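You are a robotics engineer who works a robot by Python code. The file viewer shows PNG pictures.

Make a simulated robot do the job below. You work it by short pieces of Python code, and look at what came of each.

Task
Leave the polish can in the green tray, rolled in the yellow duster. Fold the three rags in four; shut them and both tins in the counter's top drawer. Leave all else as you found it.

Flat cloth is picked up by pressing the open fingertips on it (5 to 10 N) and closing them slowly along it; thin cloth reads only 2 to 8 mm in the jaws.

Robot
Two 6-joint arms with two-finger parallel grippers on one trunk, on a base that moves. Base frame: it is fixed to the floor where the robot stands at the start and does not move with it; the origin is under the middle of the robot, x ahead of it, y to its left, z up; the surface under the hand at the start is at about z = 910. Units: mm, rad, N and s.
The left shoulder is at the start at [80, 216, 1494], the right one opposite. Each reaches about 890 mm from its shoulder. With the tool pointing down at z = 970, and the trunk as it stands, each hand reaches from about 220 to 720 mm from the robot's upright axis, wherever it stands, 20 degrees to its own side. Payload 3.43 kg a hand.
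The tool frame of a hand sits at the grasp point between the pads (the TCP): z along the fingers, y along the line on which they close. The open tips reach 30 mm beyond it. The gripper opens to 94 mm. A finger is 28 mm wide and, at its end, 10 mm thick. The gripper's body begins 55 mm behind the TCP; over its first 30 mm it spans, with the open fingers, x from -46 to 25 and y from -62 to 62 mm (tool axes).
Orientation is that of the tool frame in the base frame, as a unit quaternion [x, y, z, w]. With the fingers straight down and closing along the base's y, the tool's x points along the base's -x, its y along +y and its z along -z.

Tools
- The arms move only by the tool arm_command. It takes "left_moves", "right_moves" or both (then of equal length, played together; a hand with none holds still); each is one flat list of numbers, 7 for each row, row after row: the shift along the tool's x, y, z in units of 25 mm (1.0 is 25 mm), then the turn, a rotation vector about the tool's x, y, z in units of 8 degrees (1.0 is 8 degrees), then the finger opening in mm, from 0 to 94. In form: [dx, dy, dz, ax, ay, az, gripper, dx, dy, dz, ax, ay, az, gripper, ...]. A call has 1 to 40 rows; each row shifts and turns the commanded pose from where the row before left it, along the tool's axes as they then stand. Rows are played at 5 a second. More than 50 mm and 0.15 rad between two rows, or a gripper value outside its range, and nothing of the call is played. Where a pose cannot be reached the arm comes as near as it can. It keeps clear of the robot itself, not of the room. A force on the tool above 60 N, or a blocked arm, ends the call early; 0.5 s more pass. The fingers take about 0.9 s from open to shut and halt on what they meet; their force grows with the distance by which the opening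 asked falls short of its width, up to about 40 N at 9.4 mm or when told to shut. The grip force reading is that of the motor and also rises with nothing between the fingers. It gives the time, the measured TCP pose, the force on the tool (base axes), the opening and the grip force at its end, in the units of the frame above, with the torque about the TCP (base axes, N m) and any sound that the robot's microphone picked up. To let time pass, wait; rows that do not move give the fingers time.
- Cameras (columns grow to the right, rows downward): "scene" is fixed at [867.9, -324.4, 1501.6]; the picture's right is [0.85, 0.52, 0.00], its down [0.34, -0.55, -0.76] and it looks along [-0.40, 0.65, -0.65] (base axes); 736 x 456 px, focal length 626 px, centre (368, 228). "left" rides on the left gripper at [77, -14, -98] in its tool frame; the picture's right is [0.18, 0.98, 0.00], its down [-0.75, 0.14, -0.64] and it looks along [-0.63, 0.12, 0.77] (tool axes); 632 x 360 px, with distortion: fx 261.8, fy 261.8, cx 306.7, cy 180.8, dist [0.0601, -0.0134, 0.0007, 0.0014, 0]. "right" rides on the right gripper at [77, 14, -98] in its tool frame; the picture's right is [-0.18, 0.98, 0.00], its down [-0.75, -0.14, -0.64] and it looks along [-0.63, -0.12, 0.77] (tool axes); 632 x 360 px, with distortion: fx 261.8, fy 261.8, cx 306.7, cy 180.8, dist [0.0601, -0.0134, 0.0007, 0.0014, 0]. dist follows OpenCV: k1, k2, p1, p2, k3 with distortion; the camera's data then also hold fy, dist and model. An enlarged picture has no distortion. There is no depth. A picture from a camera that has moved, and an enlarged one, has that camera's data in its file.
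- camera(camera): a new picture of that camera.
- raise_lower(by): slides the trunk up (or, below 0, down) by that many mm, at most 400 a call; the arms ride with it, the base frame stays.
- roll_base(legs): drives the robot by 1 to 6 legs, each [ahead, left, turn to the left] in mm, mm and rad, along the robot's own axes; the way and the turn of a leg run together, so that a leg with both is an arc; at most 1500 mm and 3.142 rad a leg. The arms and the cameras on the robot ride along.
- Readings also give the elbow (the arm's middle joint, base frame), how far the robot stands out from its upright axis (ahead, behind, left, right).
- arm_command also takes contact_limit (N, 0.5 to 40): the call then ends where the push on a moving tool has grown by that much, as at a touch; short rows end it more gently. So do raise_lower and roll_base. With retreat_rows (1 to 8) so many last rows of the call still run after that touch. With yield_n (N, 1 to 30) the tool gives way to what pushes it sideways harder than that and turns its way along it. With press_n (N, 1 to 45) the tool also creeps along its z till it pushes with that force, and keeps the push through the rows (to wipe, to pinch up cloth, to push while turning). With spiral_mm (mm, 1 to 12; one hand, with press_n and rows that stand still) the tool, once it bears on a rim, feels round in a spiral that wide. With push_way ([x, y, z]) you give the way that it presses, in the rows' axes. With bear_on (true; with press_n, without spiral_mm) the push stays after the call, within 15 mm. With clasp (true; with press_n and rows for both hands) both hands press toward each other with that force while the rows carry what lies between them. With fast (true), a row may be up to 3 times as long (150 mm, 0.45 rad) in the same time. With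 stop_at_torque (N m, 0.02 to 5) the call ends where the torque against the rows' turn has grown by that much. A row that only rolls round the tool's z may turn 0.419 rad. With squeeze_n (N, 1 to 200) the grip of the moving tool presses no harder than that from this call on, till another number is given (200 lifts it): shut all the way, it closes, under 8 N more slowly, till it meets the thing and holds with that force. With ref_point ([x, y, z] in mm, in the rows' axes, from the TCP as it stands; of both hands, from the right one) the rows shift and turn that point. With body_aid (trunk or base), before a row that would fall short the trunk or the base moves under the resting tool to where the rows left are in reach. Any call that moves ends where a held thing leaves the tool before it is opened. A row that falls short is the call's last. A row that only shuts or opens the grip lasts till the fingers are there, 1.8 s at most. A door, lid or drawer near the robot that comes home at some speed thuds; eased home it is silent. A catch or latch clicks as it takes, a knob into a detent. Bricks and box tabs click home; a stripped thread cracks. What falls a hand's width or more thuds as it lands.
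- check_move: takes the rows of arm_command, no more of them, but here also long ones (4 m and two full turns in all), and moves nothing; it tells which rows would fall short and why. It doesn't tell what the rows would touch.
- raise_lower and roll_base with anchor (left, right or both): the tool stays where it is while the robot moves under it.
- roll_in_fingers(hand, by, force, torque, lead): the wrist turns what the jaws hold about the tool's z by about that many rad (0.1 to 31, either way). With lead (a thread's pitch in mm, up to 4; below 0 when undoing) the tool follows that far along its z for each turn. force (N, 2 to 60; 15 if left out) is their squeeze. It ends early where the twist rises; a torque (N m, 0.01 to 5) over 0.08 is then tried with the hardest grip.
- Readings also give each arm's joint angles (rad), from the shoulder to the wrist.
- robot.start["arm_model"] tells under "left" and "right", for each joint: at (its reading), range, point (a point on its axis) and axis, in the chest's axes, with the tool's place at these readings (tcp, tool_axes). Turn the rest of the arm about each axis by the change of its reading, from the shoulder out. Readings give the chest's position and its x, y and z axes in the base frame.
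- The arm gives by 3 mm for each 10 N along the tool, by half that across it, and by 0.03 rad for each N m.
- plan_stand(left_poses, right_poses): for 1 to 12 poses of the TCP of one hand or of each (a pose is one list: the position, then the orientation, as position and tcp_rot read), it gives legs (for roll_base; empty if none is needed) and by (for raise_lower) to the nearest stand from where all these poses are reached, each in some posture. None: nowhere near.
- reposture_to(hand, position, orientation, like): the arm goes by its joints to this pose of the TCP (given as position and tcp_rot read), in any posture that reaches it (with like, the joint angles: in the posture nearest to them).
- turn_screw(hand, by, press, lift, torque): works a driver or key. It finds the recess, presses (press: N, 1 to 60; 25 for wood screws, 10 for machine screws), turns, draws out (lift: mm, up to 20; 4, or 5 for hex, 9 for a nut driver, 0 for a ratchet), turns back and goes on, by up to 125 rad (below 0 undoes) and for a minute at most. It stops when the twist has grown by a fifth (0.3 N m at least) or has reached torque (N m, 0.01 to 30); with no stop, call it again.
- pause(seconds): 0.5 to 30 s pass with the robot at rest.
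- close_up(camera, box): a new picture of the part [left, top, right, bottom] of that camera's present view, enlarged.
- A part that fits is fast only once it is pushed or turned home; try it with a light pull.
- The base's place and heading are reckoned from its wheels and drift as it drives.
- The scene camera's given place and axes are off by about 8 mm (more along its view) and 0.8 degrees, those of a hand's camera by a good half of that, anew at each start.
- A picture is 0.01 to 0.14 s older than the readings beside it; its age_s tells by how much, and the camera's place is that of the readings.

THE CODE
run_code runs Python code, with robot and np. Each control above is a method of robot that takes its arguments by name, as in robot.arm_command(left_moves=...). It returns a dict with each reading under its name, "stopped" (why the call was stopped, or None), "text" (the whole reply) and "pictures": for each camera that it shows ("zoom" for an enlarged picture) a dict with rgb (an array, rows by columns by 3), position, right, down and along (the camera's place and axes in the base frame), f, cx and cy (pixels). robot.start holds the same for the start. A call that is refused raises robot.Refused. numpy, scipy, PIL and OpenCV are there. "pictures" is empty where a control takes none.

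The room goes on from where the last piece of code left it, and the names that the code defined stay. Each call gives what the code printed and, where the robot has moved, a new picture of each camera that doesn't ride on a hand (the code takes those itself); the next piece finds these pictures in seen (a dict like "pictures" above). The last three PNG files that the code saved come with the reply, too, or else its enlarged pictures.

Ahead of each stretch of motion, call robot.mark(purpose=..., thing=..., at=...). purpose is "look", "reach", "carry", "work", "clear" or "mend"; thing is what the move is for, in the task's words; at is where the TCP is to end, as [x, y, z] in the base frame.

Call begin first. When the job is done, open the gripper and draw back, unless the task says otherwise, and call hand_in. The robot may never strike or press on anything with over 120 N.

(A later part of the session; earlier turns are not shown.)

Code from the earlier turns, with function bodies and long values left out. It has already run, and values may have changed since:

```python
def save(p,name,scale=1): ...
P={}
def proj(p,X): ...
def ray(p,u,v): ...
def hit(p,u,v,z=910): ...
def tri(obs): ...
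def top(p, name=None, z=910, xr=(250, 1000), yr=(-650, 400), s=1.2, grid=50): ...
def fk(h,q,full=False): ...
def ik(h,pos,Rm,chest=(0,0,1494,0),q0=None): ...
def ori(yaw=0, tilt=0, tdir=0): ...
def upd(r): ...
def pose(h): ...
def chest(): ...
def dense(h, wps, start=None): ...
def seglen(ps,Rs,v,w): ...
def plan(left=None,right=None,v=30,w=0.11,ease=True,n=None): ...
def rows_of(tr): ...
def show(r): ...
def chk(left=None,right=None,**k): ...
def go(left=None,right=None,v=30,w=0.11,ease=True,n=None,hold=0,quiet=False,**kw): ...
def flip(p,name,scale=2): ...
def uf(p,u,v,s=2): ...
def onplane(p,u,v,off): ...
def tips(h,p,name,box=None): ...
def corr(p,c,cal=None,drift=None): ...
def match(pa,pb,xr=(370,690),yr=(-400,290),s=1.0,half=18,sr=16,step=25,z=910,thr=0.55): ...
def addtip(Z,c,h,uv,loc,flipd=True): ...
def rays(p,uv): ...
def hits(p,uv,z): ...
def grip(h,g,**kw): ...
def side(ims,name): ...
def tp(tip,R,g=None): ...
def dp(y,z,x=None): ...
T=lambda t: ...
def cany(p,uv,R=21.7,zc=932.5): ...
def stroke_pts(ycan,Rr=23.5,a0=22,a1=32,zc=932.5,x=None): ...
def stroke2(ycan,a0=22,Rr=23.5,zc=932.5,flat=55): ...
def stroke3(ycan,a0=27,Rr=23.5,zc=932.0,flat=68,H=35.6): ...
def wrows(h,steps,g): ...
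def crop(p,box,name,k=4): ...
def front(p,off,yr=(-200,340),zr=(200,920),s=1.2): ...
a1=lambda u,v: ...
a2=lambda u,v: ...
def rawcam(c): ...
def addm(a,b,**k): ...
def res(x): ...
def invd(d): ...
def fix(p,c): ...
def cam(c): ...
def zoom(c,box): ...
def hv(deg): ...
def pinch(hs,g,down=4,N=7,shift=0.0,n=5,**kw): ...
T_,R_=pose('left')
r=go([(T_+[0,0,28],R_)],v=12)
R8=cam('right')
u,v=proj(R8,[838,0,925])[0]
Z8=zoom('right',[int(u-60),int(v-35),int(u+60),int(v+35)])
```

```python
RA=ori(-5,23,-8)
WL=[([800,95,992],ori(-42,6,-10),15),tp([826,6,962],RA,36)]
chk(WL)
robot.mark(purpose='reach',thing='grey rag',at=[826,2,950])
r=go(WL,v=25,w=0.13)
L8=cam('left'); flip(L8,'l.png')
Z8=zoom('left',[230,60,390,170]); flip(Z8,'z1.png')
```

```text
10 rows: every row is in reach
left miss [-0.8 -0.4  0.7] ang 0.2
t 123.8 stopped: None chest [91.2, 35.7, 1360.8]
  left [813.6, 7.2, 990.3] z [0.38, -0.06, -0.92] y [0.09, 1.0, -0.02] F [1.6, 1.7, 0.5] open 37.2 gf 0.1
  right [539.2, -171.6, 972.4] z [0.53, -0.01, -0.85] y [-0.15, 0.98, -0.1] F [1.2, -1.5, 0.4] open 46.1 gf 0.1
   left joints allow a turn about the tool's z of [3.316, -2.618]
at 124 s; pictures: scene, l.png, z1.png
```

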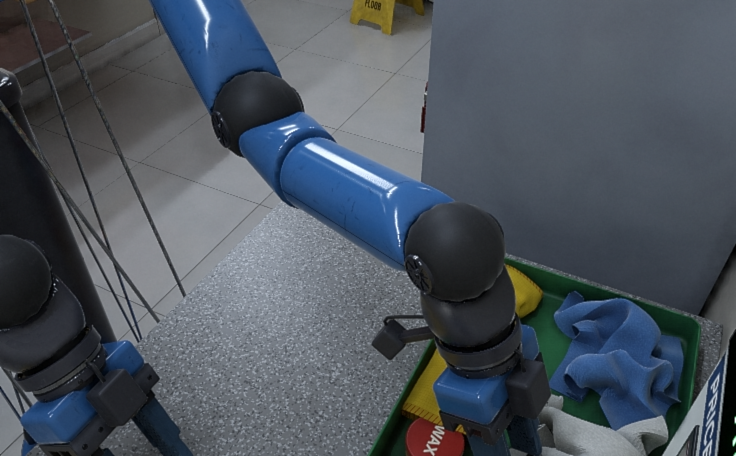

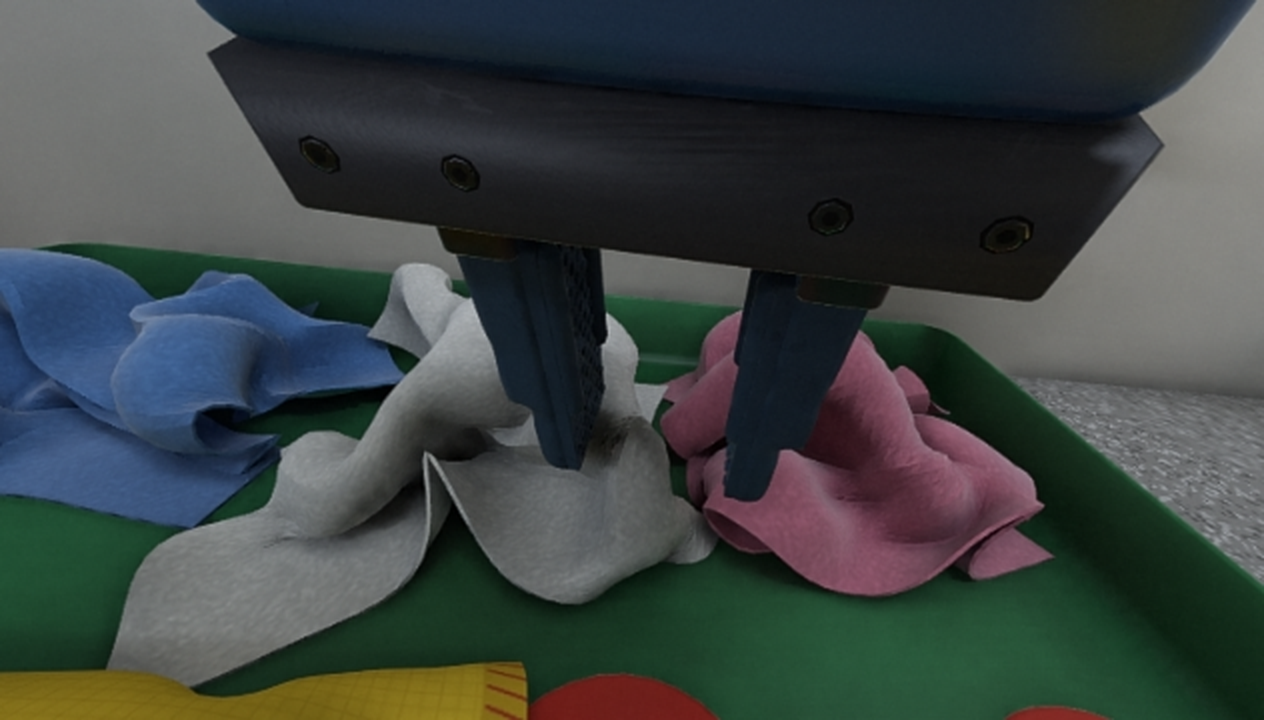

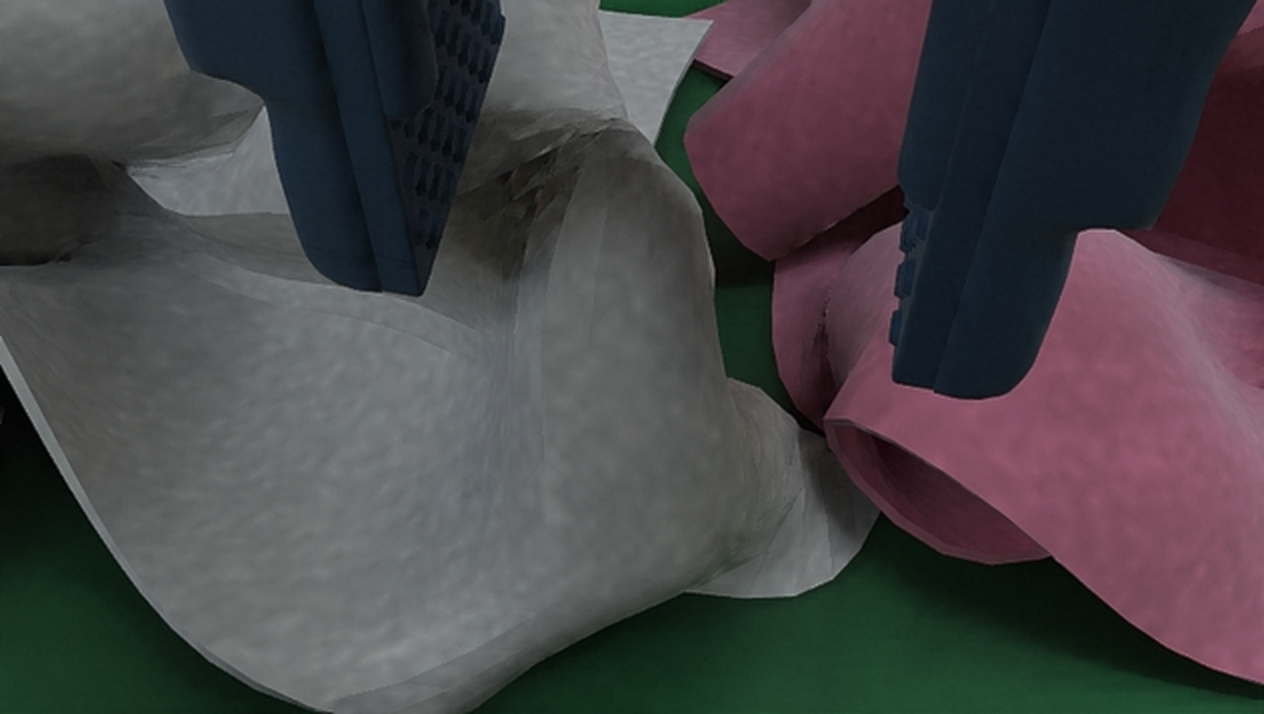

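```python
Zs=zoom('scene',[430,310,630,450])
print('V top',tri([(Zs,830/2,747/2),uf(L8,428,453)]))
print('V foot L',tri([(Zs,640/2,780/2),uf(L8,405,578)]),hit(Zs,640/2,780/2,916),hit(*uf(L8,405,578),916))
print('V foot R',hit(*uf(L8,530,592),918))
print('edge1 peak',tri([(Zs,945/2,560/2),uf(L8,282,448)]))
print('K',hit(Zs,516/2,454/2,916))
Z8=zoom('left',[360,70,500,170]); flip(Z8,'z1.png')
```

```text
V top (array([831. ,  76.3, 941.8]), [0.2785313428493813, 0.27853134284952963])
V foot L (array([805.8,  73. , 916.3]), [0.3702937686746602, 0.37029376867459435]) [805.7  72.7 916. ] [806.2  73.5 916. ]
V foot R [805.1  36.6 918. ]
edge1 peak (array([834.9, 125.5, 933.2]), [0.02531670940807051, 0.025316709408240455])
K [764.3 120.5 916. ]
at 124 s; pictures: z1.png
```

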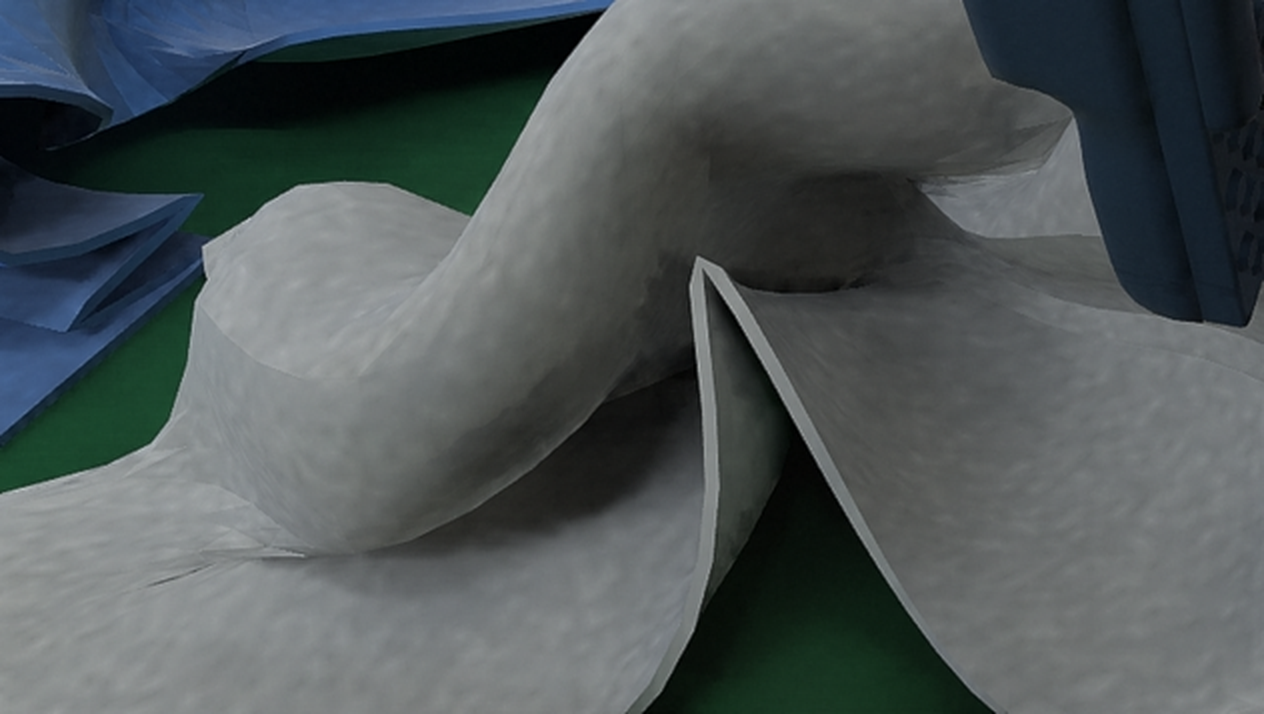

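```python
RA=ori(-3,28,-3)
WL=[tp([815,62,960],RA,26),tp([820,72,945],RA,24),tp([831,72,925],RA,24)]
chk(WL,v=15)
robot.mark(purpose='reach',thing='grey rag',at=list(map(float,WL[-1][0])))
r=go(WL,v=15)
flip(cam('left'),'l0.png')
grip('left',0)
flip(cam('left'),'l.png')
```

```text
9 rows: every row is in reach
left miss [ 0.3  0.8 -0.1] ang 0.3
t 126.5 stopped: None chest [91.3, 35.8, 1360.8]
  left [817.2, 73.5, 951.4] z [0.47, -0.02, -0.88] y [0.05, 1.0, 0.0] F [-0.2, 1.9, 1.3] open 24.1 gf 0.0
  right [539.2, -171.5, 972.4] z [0.53, -0.01, -0.85] y [-0.15, 0.98, -0.1] F [1.2, -1.4, 0.4] open 46.1 gf 0.1
   left joints allow a turn about the tool's z of [3.142, -2.618]
t 127.9 stopped: None chest [91.0, 35.8, 1360.8]
  left [816.6, 73.4, 951.6] z [0.47, -0.02, -0.88] y [0.05, 1.0, 0.0] F [0.1, 1.7, 0.9] open 2.9 gf 39.7
  right [539.1, -171.5, 972.5] z [0.53, -0.01, -0.85] y [-0.15, 0.98, -0.1] F [1.2, -1.5, 0.3] open 46.1 gf 0.1
   left_mean force [0.03, 1.78, 0.91]
   right_mean force [1.2, -1.48, 0.36]
   left joints allow a turn about the tool's z of [3.142, -2.618]
at 128 s; pictures: scene, l0.png, l.png
```

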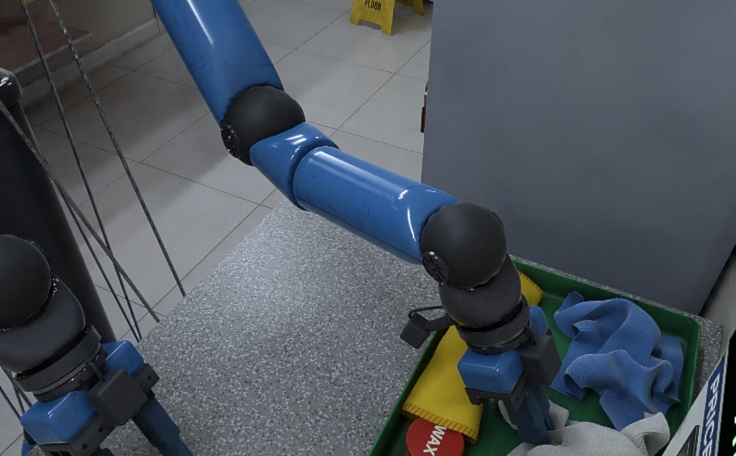

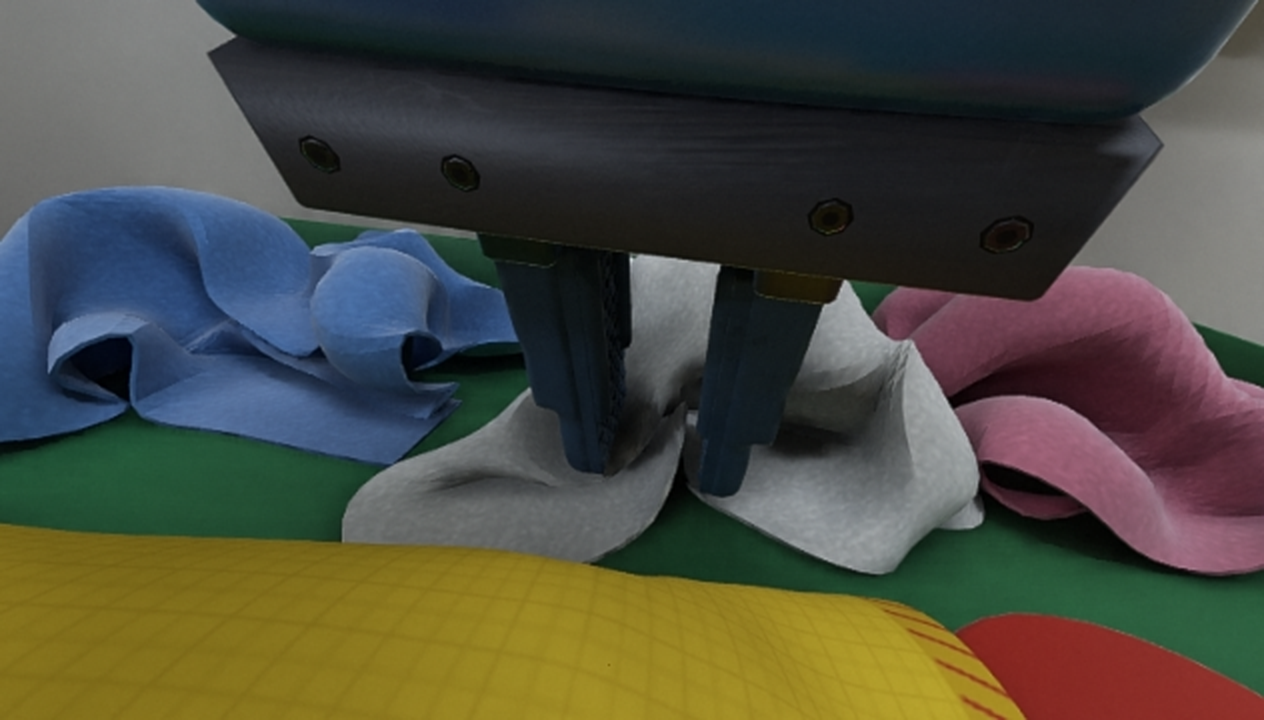

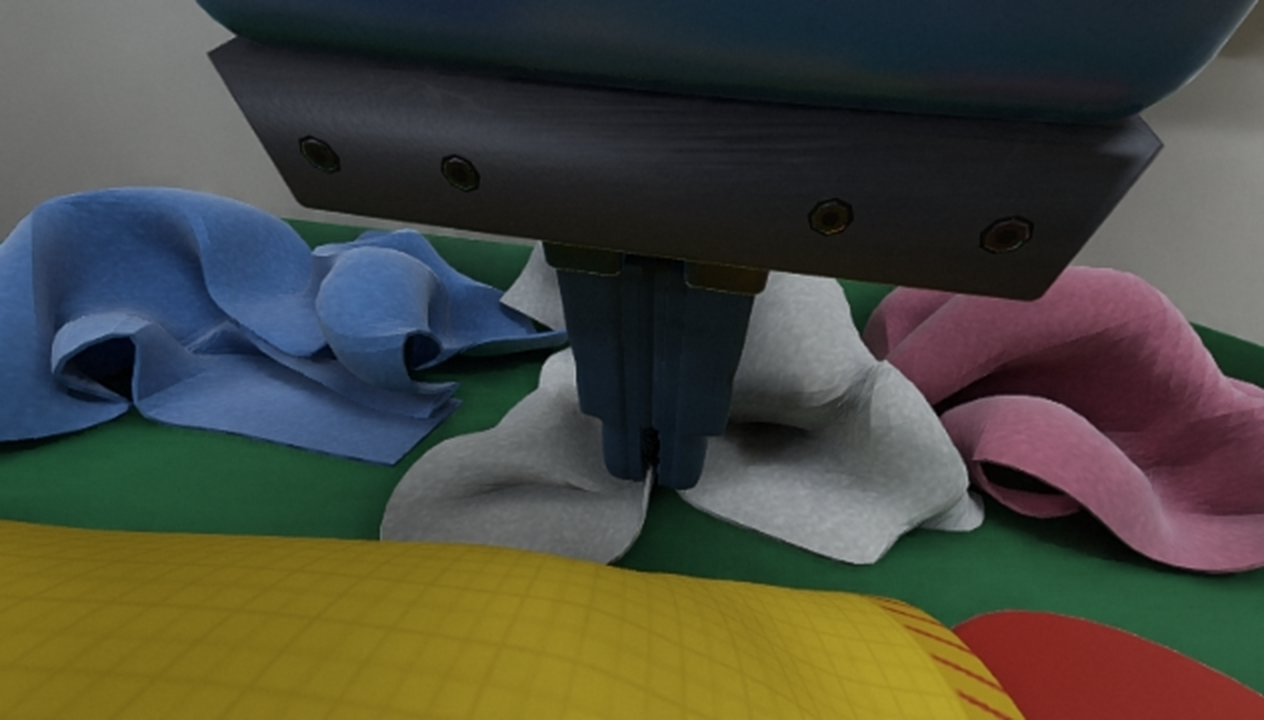

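```python
robot.mark(purpose='carry',thing='grey rag',at=[560,110,1250])
r=upd(robot.raise_lower(by=143)); show(r)
WL=[([815,75,1180],ori(-3,40,-3)),([760,85,1265],ori(-8,55,-10)),([590,100,1250],ori(-20,60,-25))]
chk(WL)
save(cam('scene'),'s.png',2)
```

```text
t 130.2 stopped: None chest [91.4, 35.7, 1503.7]
  left [817.0, 73.5, 1093.5] z [0.47, -0.02, -0.88] y [0.05, 1.0, 0.0] F [0.7, 0.4, 1.0] open 2.9 gf 40.5
  right [539.2, -172.0, 1114.9] z [0.53, -0.01, -0.85] y [-0.15, 0.98, -0.1] F [0.2, -2.2, 0.7] open 46.1 gf 0.1
14 rows: every row is in reach
at 130 s; pictures: scene, s.png
```

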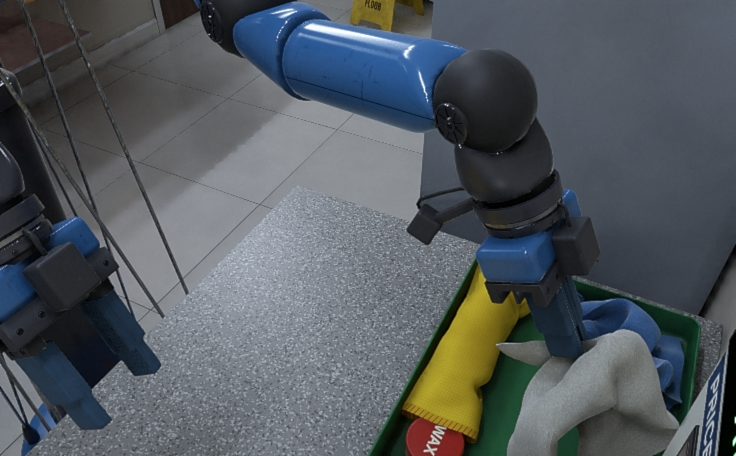

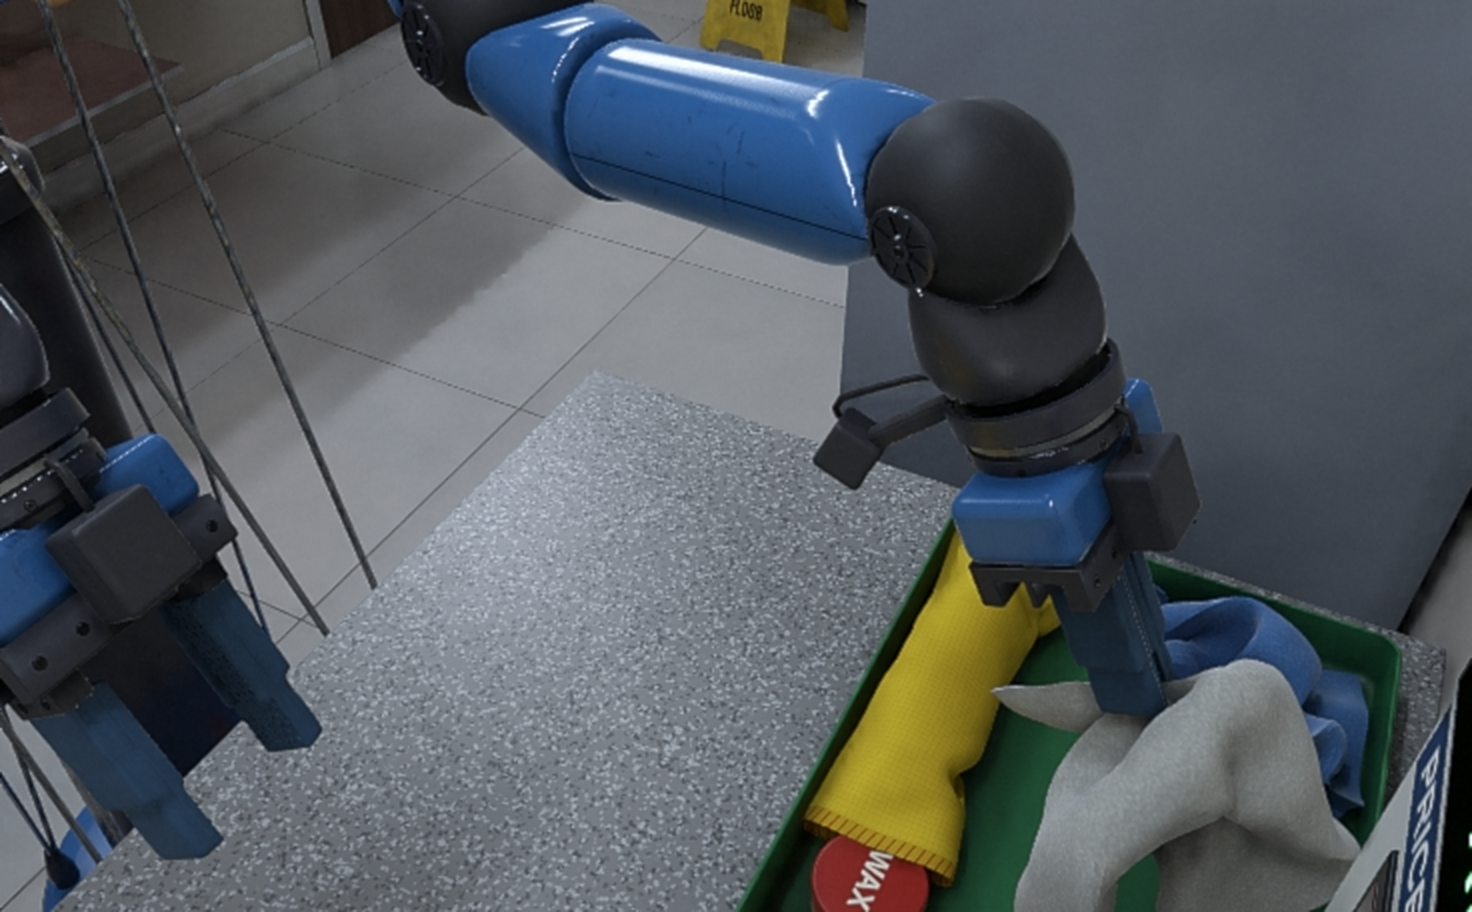

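```python
WL=[([800,80,1180],ori(-3,40,-3)),([750,88,1255],ori(-8,52,-10)),([590,100,1235],ori(-20,55,-25))]
WR=[([535,-170,1115],ori(15,36,10),46),([520,-160,1115],ori(30,48,30),42),([500,-130,1115],ori(45,55,45),40)]
chk(WL,WR)
r=go(WL,WR,hold=3)
S9=cam('scene');L9=cam('left');R9=cam('right')
save(S9,'s.png',2); flip(L9,'l.png'); flip(R9,'r.png')
```

```text
14 rows: every row is in reach
left miss [0.2 0.4 1.2] ang 0.3
right miss [0.3 0.2 0.9] ang 0.2
t 134.8 stopped: None chest [91.6, 35.7, 1503.7]
  left [590.2, 100.4, 1236.2] z [0.74, -0.35, -0.58] y [0.38, 0.92, -0.07] F [1.4, -0.1, 1.7] open 2.9 gf 39.8
  right [500.3, -129.8, 1115.9] z [0.58, 0.58, -0.57] y [-0.71, 0.71, 0.0] F [2.7, -2.0, -1.8] open 40.1 gf 0.1
   left_mean force [1.59, -0.24, 1.88]
   right_mean force [2.54, -2.02, -1.78]
   left joints allow a turn about the tool's z of [2.967, -2.967]
   right joints allow a turn about the tool's z of [3.84, -1.92]
at 135 s; pictures: scene, s.png, l.png, r.png
```

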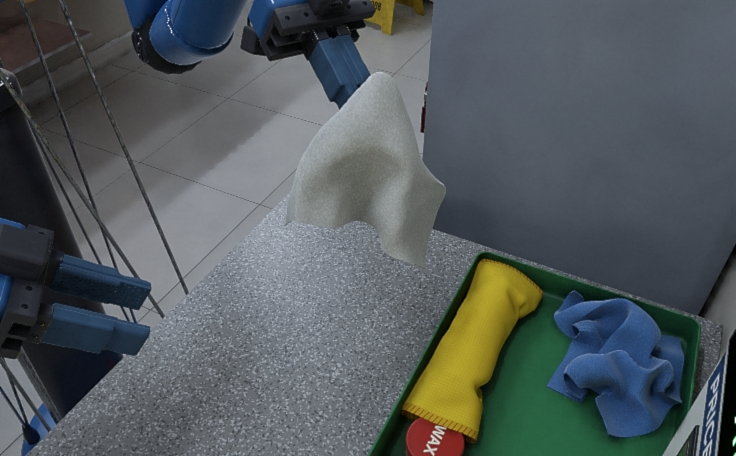

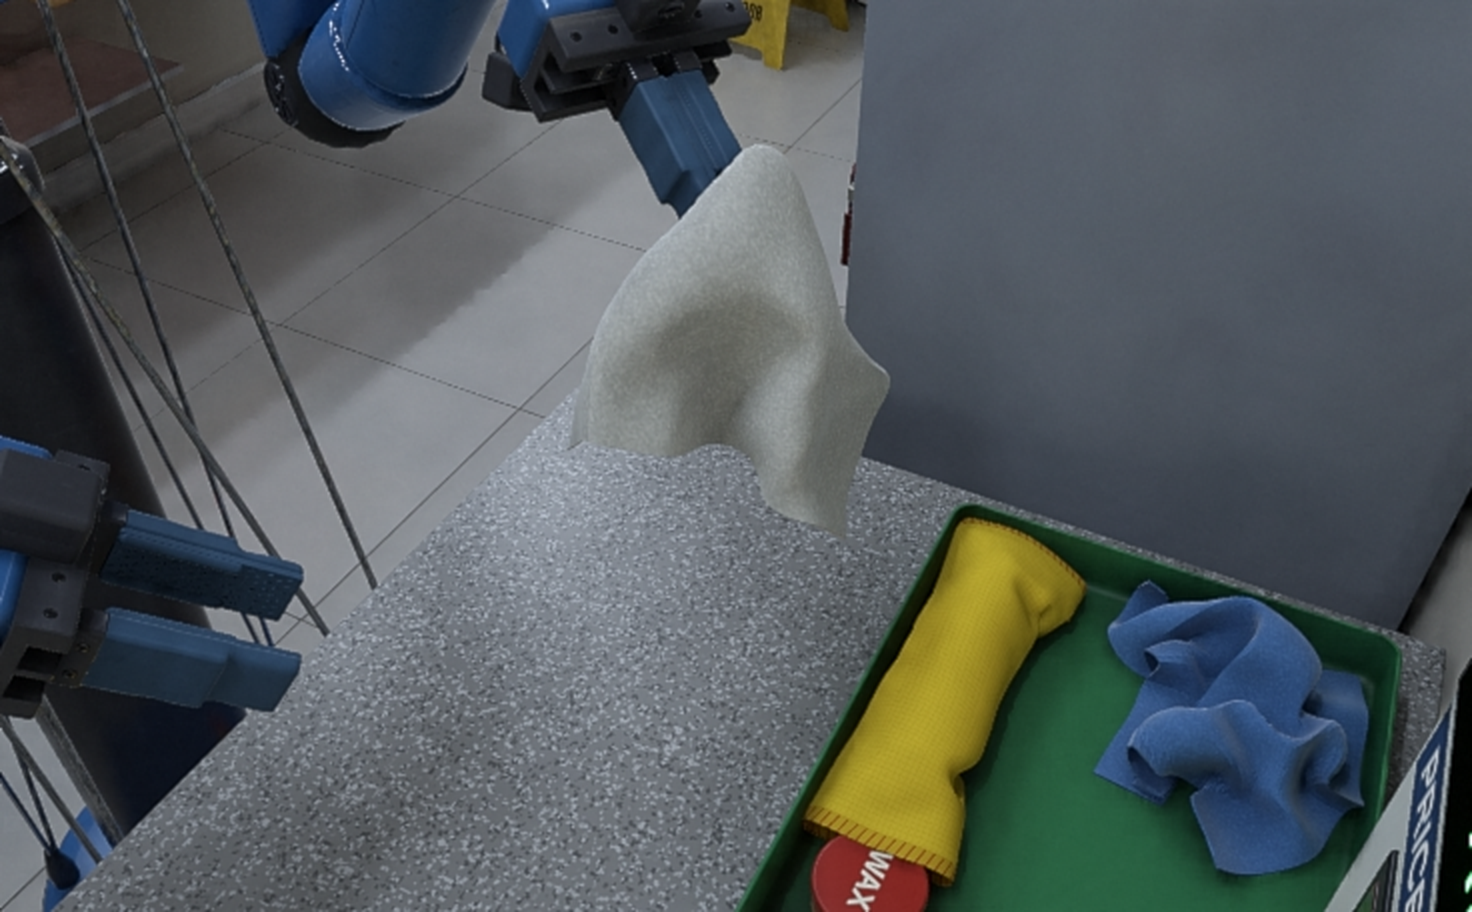

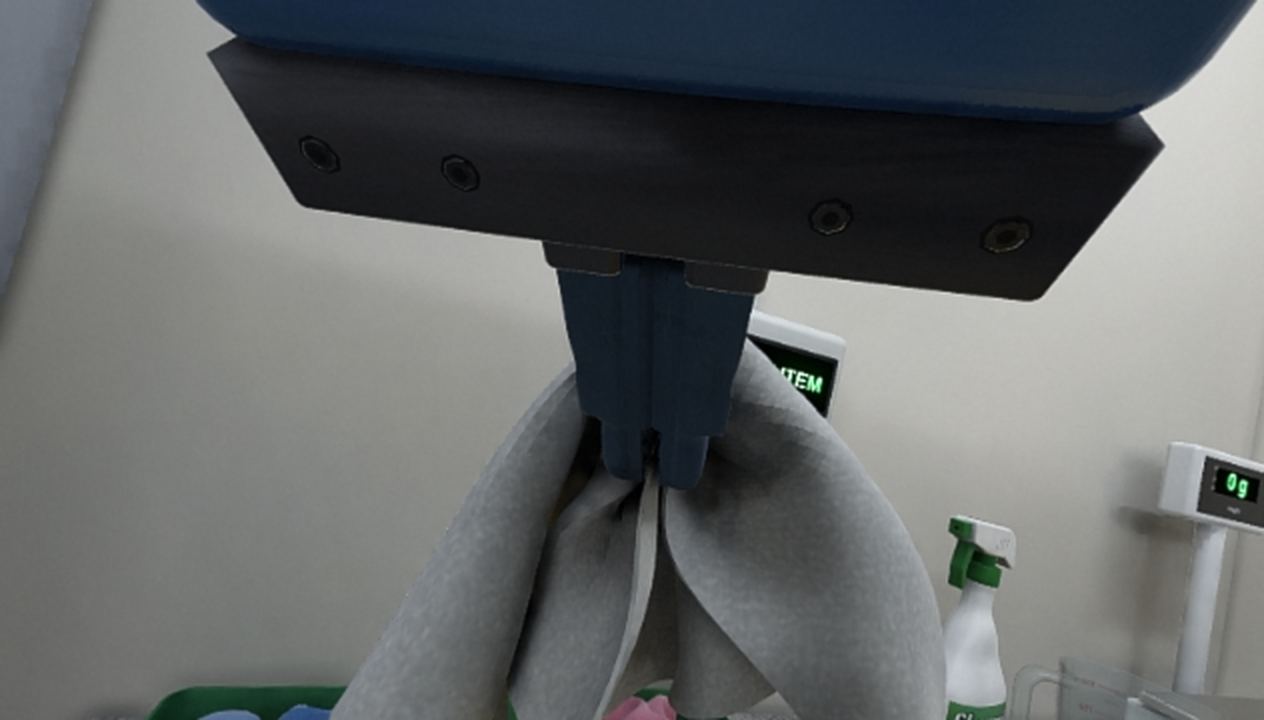

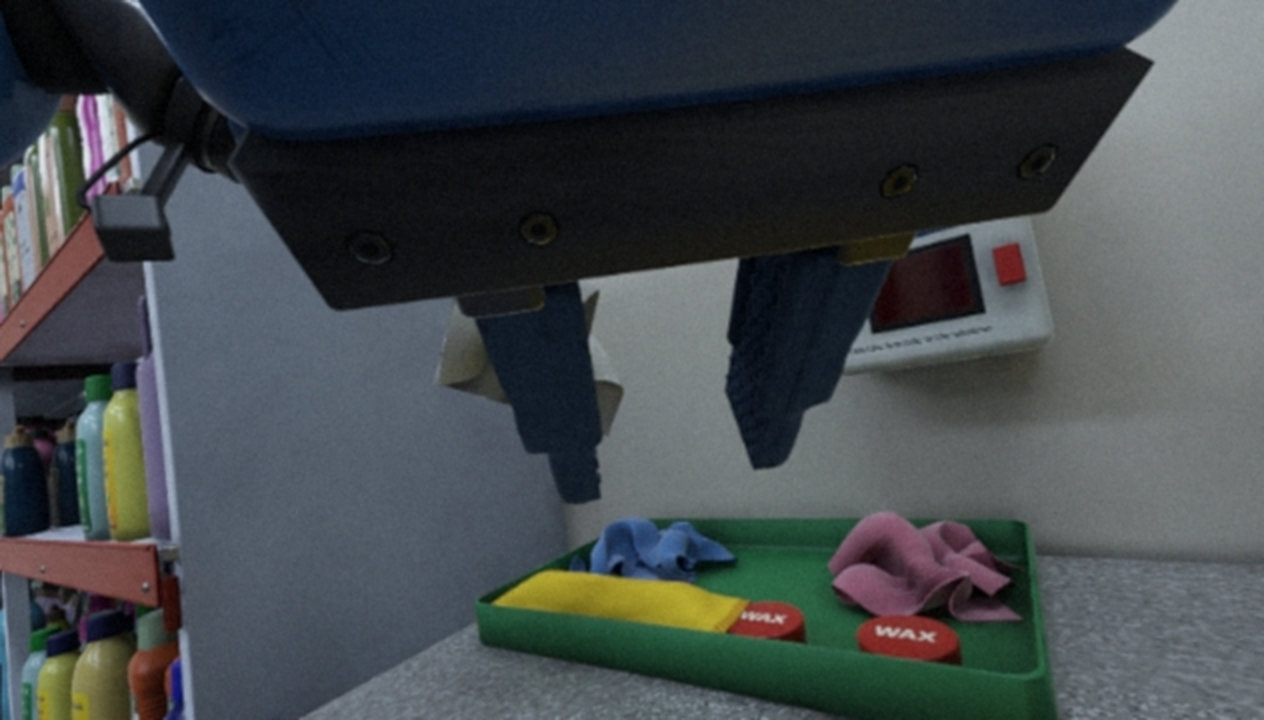

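```python
Zs=zoom('scene',[250,50,490,290]); save(Zs,'z1.png',2)
Zr=zoom('right',[300,125,430,225]); flip(Zr,'z2.png')
```

```text
at 136 s; pictures: z1.png, z2.png
```

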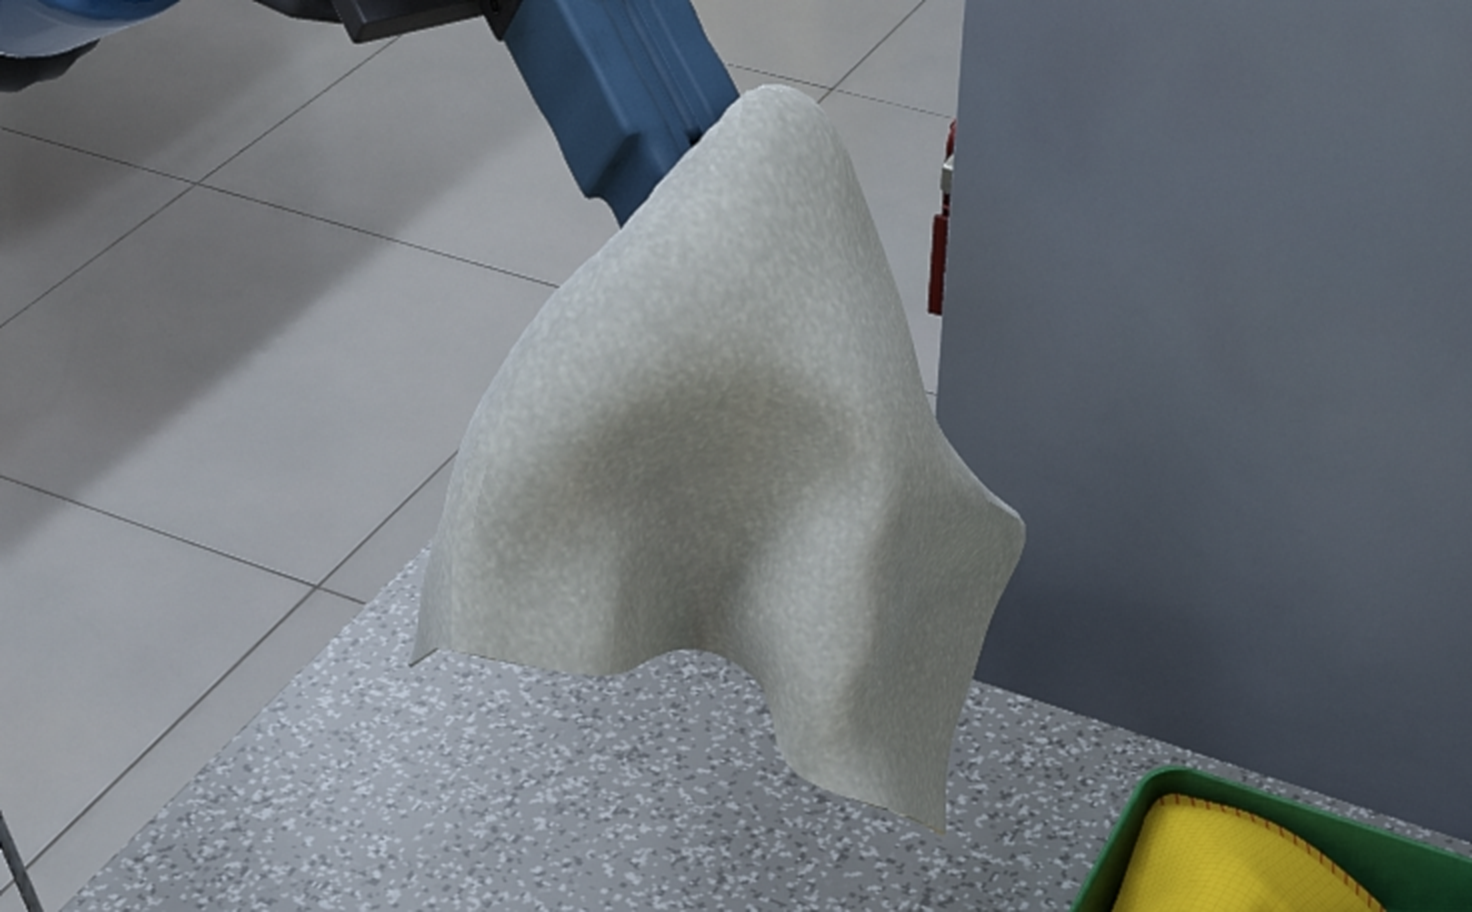

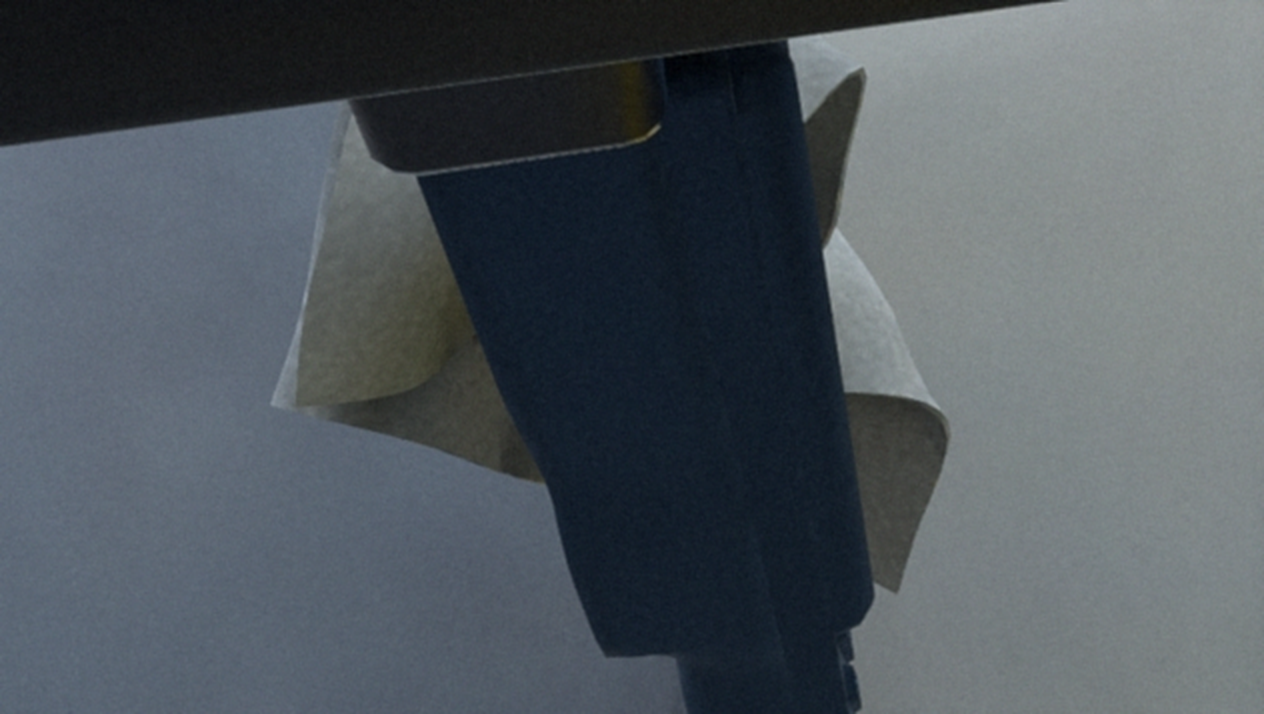

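```python
for a in [(411,664),(944,833),(1025,530)]:
    for b in [(272,404),(297,406),(897,592),(863,70),(948,430)]:
        X,e=tri([(Zs,a[0]/2,a[1]/2),uf(Zr,*b)]); print(a,b,X,round(e[0],1))
```

```text
(411, 664) (272, 404) [ 545.    38.  1125.5] 15.2
(411, 664) (297, 406) [ 546.8   36.7 1125.7] 13.8
(411, 664) (897, 592) [ 584.    -0.4 1116.6] 27.6
(411, 664) (863, 70) [ 600.8  -18.5 1173. ] 0.6
(411, 664) (948, 430) [ 594.   -10.5 1135. ] 22.8
(944, 833) (272, 404) [ 632.8  114.5 1107.1] 62.9
(944, 833) (297, 406) [ 635.2  113.2 1107.2] 60.9
(944, 833) (897, 592) [ 686.3   74.3 1088.2] 0.6
(944, 833) (863, 70) [ 692.    32.1 1171.9] 32.7
(944, 833) (948, 430) [ 694.    54.3 1116.5] 4.7
(1025, 530) (272, 404) [ 638.5  181.4 1129.6] 30.7
(1025, 530) (297, 406) [ 641.   178.9 1129.8] 28.4
(1025, 530) (897, 592) [ 691.5  110.6 1115.2] 37.2
(1025, 530) (863, 70) [ 700.    68.4 1198. ] 4.1
(1025, 530) (948, 430) [ 700.1   88.9 1143. ] 29.2
at 136 s; pictures: none, as the robot has not moved
```

```python
def onedge(pa,uva,pb,uv1,uv2):
    n=np.cross(ray(pb,*uv1),ray(pb,*uv2)); d=ray(pa,*uva); return pa['position']+d*((pb['position']-pa['position'])@n)/(d@n)
Zs2=zoom('scene',[265,170,385,250]); save(Zs2,'z1.png',2)
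Zr2=zoom('right',[310,185,370,225]); flip(Zr2,'z2.png')
eA=(uf(Zr,863,70)[1:],uf(Zr,805,122)[1:]); eB=(uf(Zr,863,70)[1:],uf(Zr,835,235)[1:])
for q in [(437,650),(520,660),(610,675),(418,600),(432,540)]:
    print(q,'A',onedge(Zs,(q[0]/2,q[1]/2),Zr,*eA),'B',onedge(Zs,(q[0]/2,q[1]/2),Zr,*eB))
Zl=zoom('left',[130,0,480,200]); flip(Zl,'z3.png'); print(proj(L9,[[601,-18,1173],[686,74,1088]]))
```

```text
(437, 650) A [ 593.9   -1.7 1162.4] B [ 606.2  -16.1 1178.3]
(520, 660) A [ 636.1  -26.2 1196.5] B [ 616.3   -0.8 1168.9]
(610, 675) A [ 675.4  -51.  1228.8] B [ 627.4   17.  1156.5]
(418, 600) A [ 523.6   74.6 1093.5] B [ 608.5  -23.1 1197.9]
(432, 540) A [419.  205.8 985.1] B [ 615.6  -25.2 1217.7]
[[148.6  27.8]
 [347.2 -10.9]]
at 136 s; pictures: z1.png, z2.png, z3.png
```

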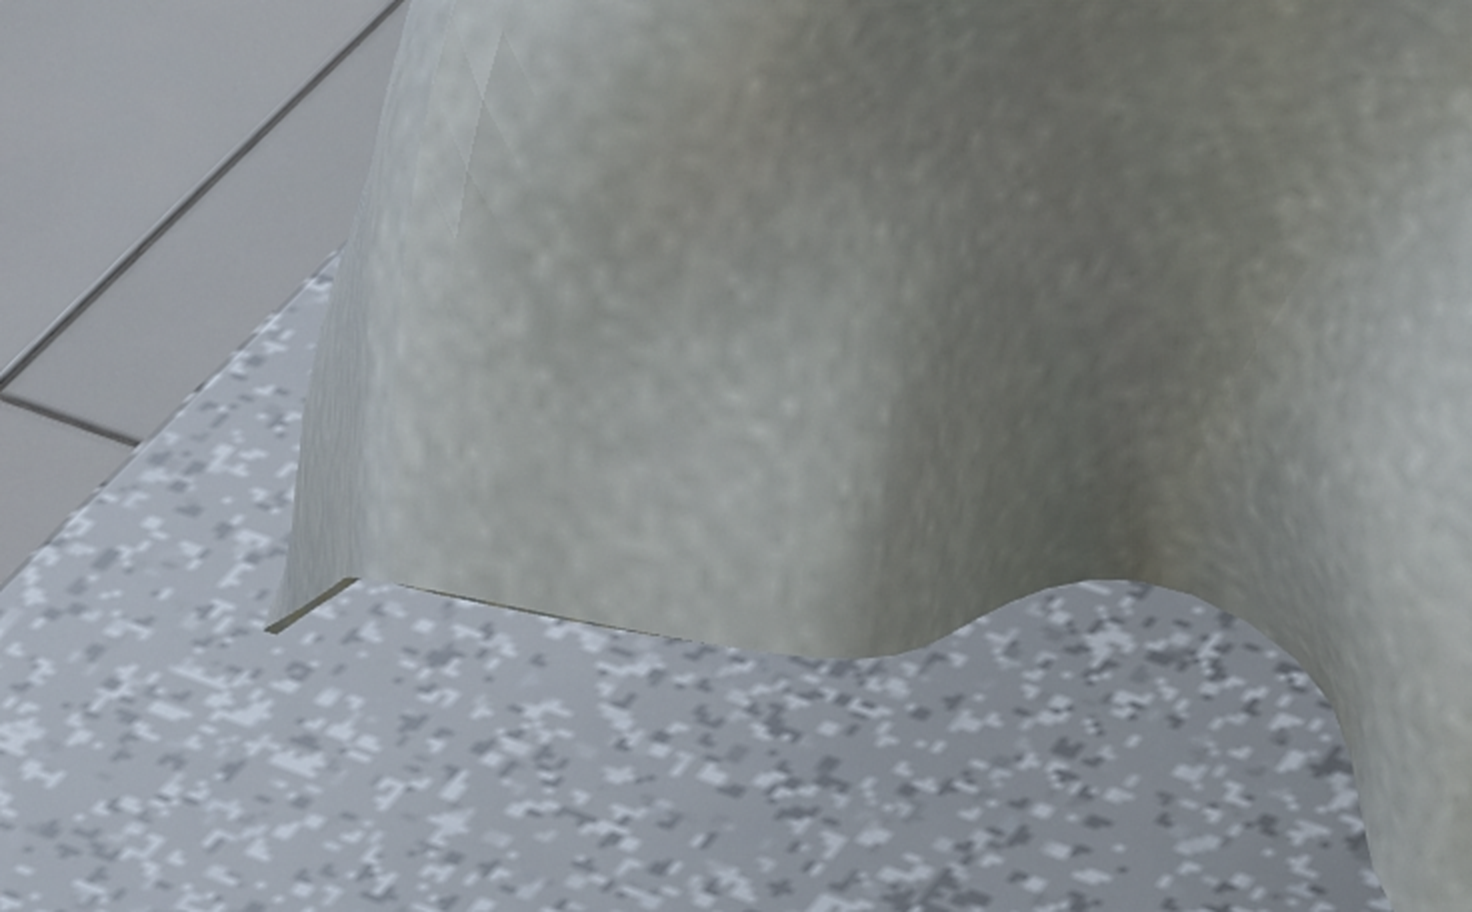

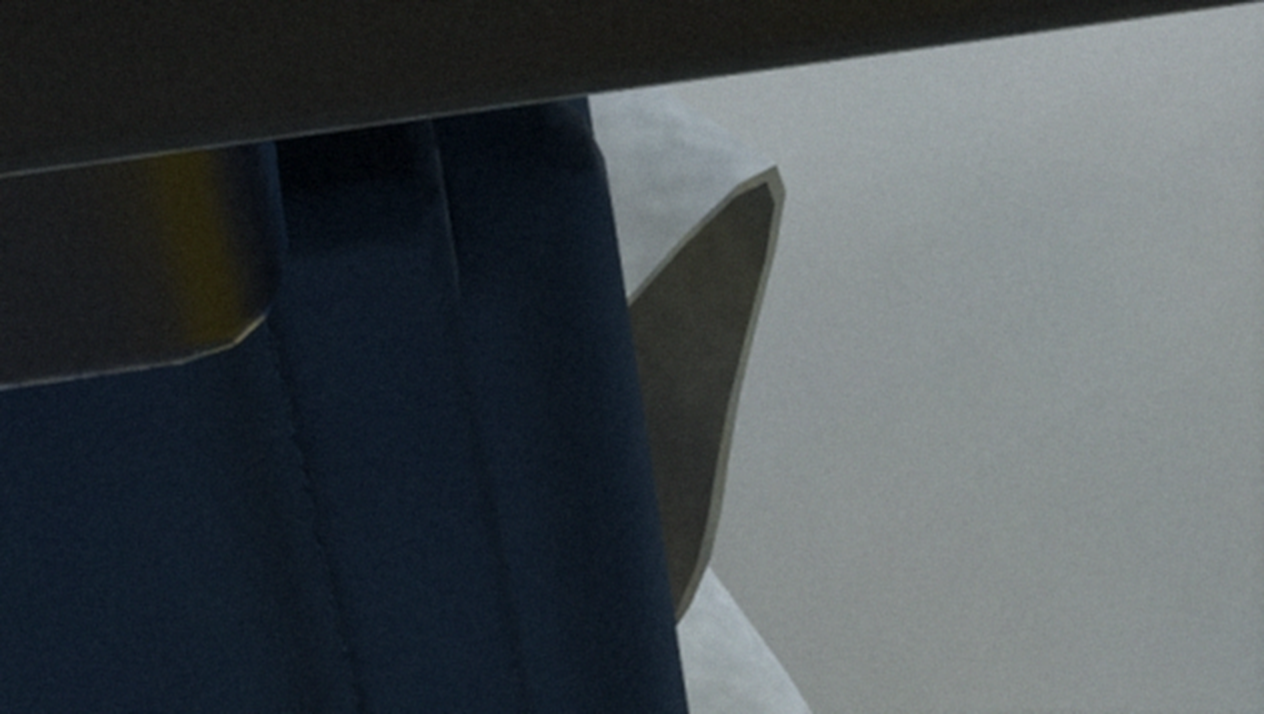

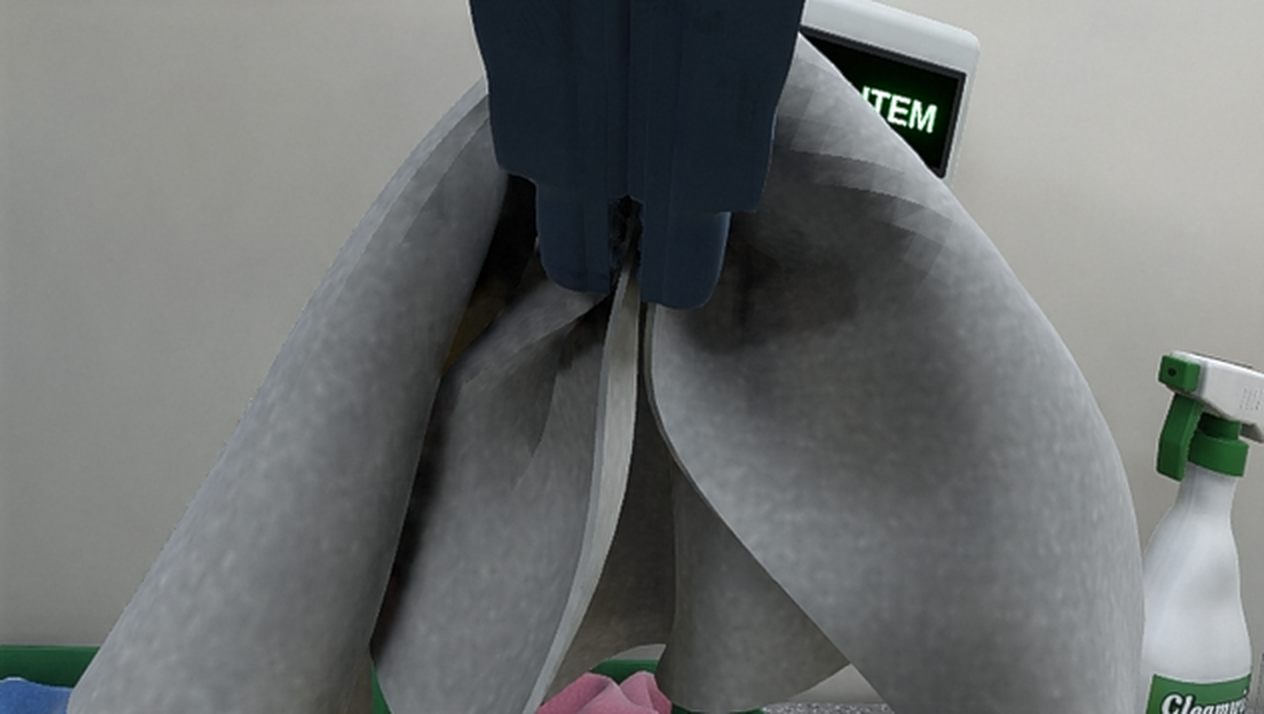

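```python
WR=[([515,-85,1130],ori(55,88,55),40)]
chk(None,WR)
robot.mark(purpose='reach',thing='grey rag',at=[515,-85,1130])
r=go(None,WR,w=0.13)
S9=cam('scene');R9=cam('right')
Zs=zoom('scene',[230,50,470,290]); save(Zs,'z1.png',2); flip(R9,'r.png')
```

```text
7 rows: every row is in reach
right miss [-0.3 -0.5  0.4] ang 0.4
t 137.5 stopped: None chest [91.2, 35.8, 1503.7]
  left [590.0, 100.4, 1236.3] z [0.74, -0.35, -0.58] y [0.38, 0.92, -0.07] F [1.3, -0.1, 1.8] open 2.9 gf 40.2
  right [514.7, -85.5, 1130.4] z [0.58, 0.82, -0.03] y [-0.82, 0.58, 0.0] F [2.6, -4.1, -0.4] open 40.1 gf 0.0
   right joints allow a turn about the tool's z of [4.363, -1.396]
at 137 s; pictures: scene, z1.png, r.png
```

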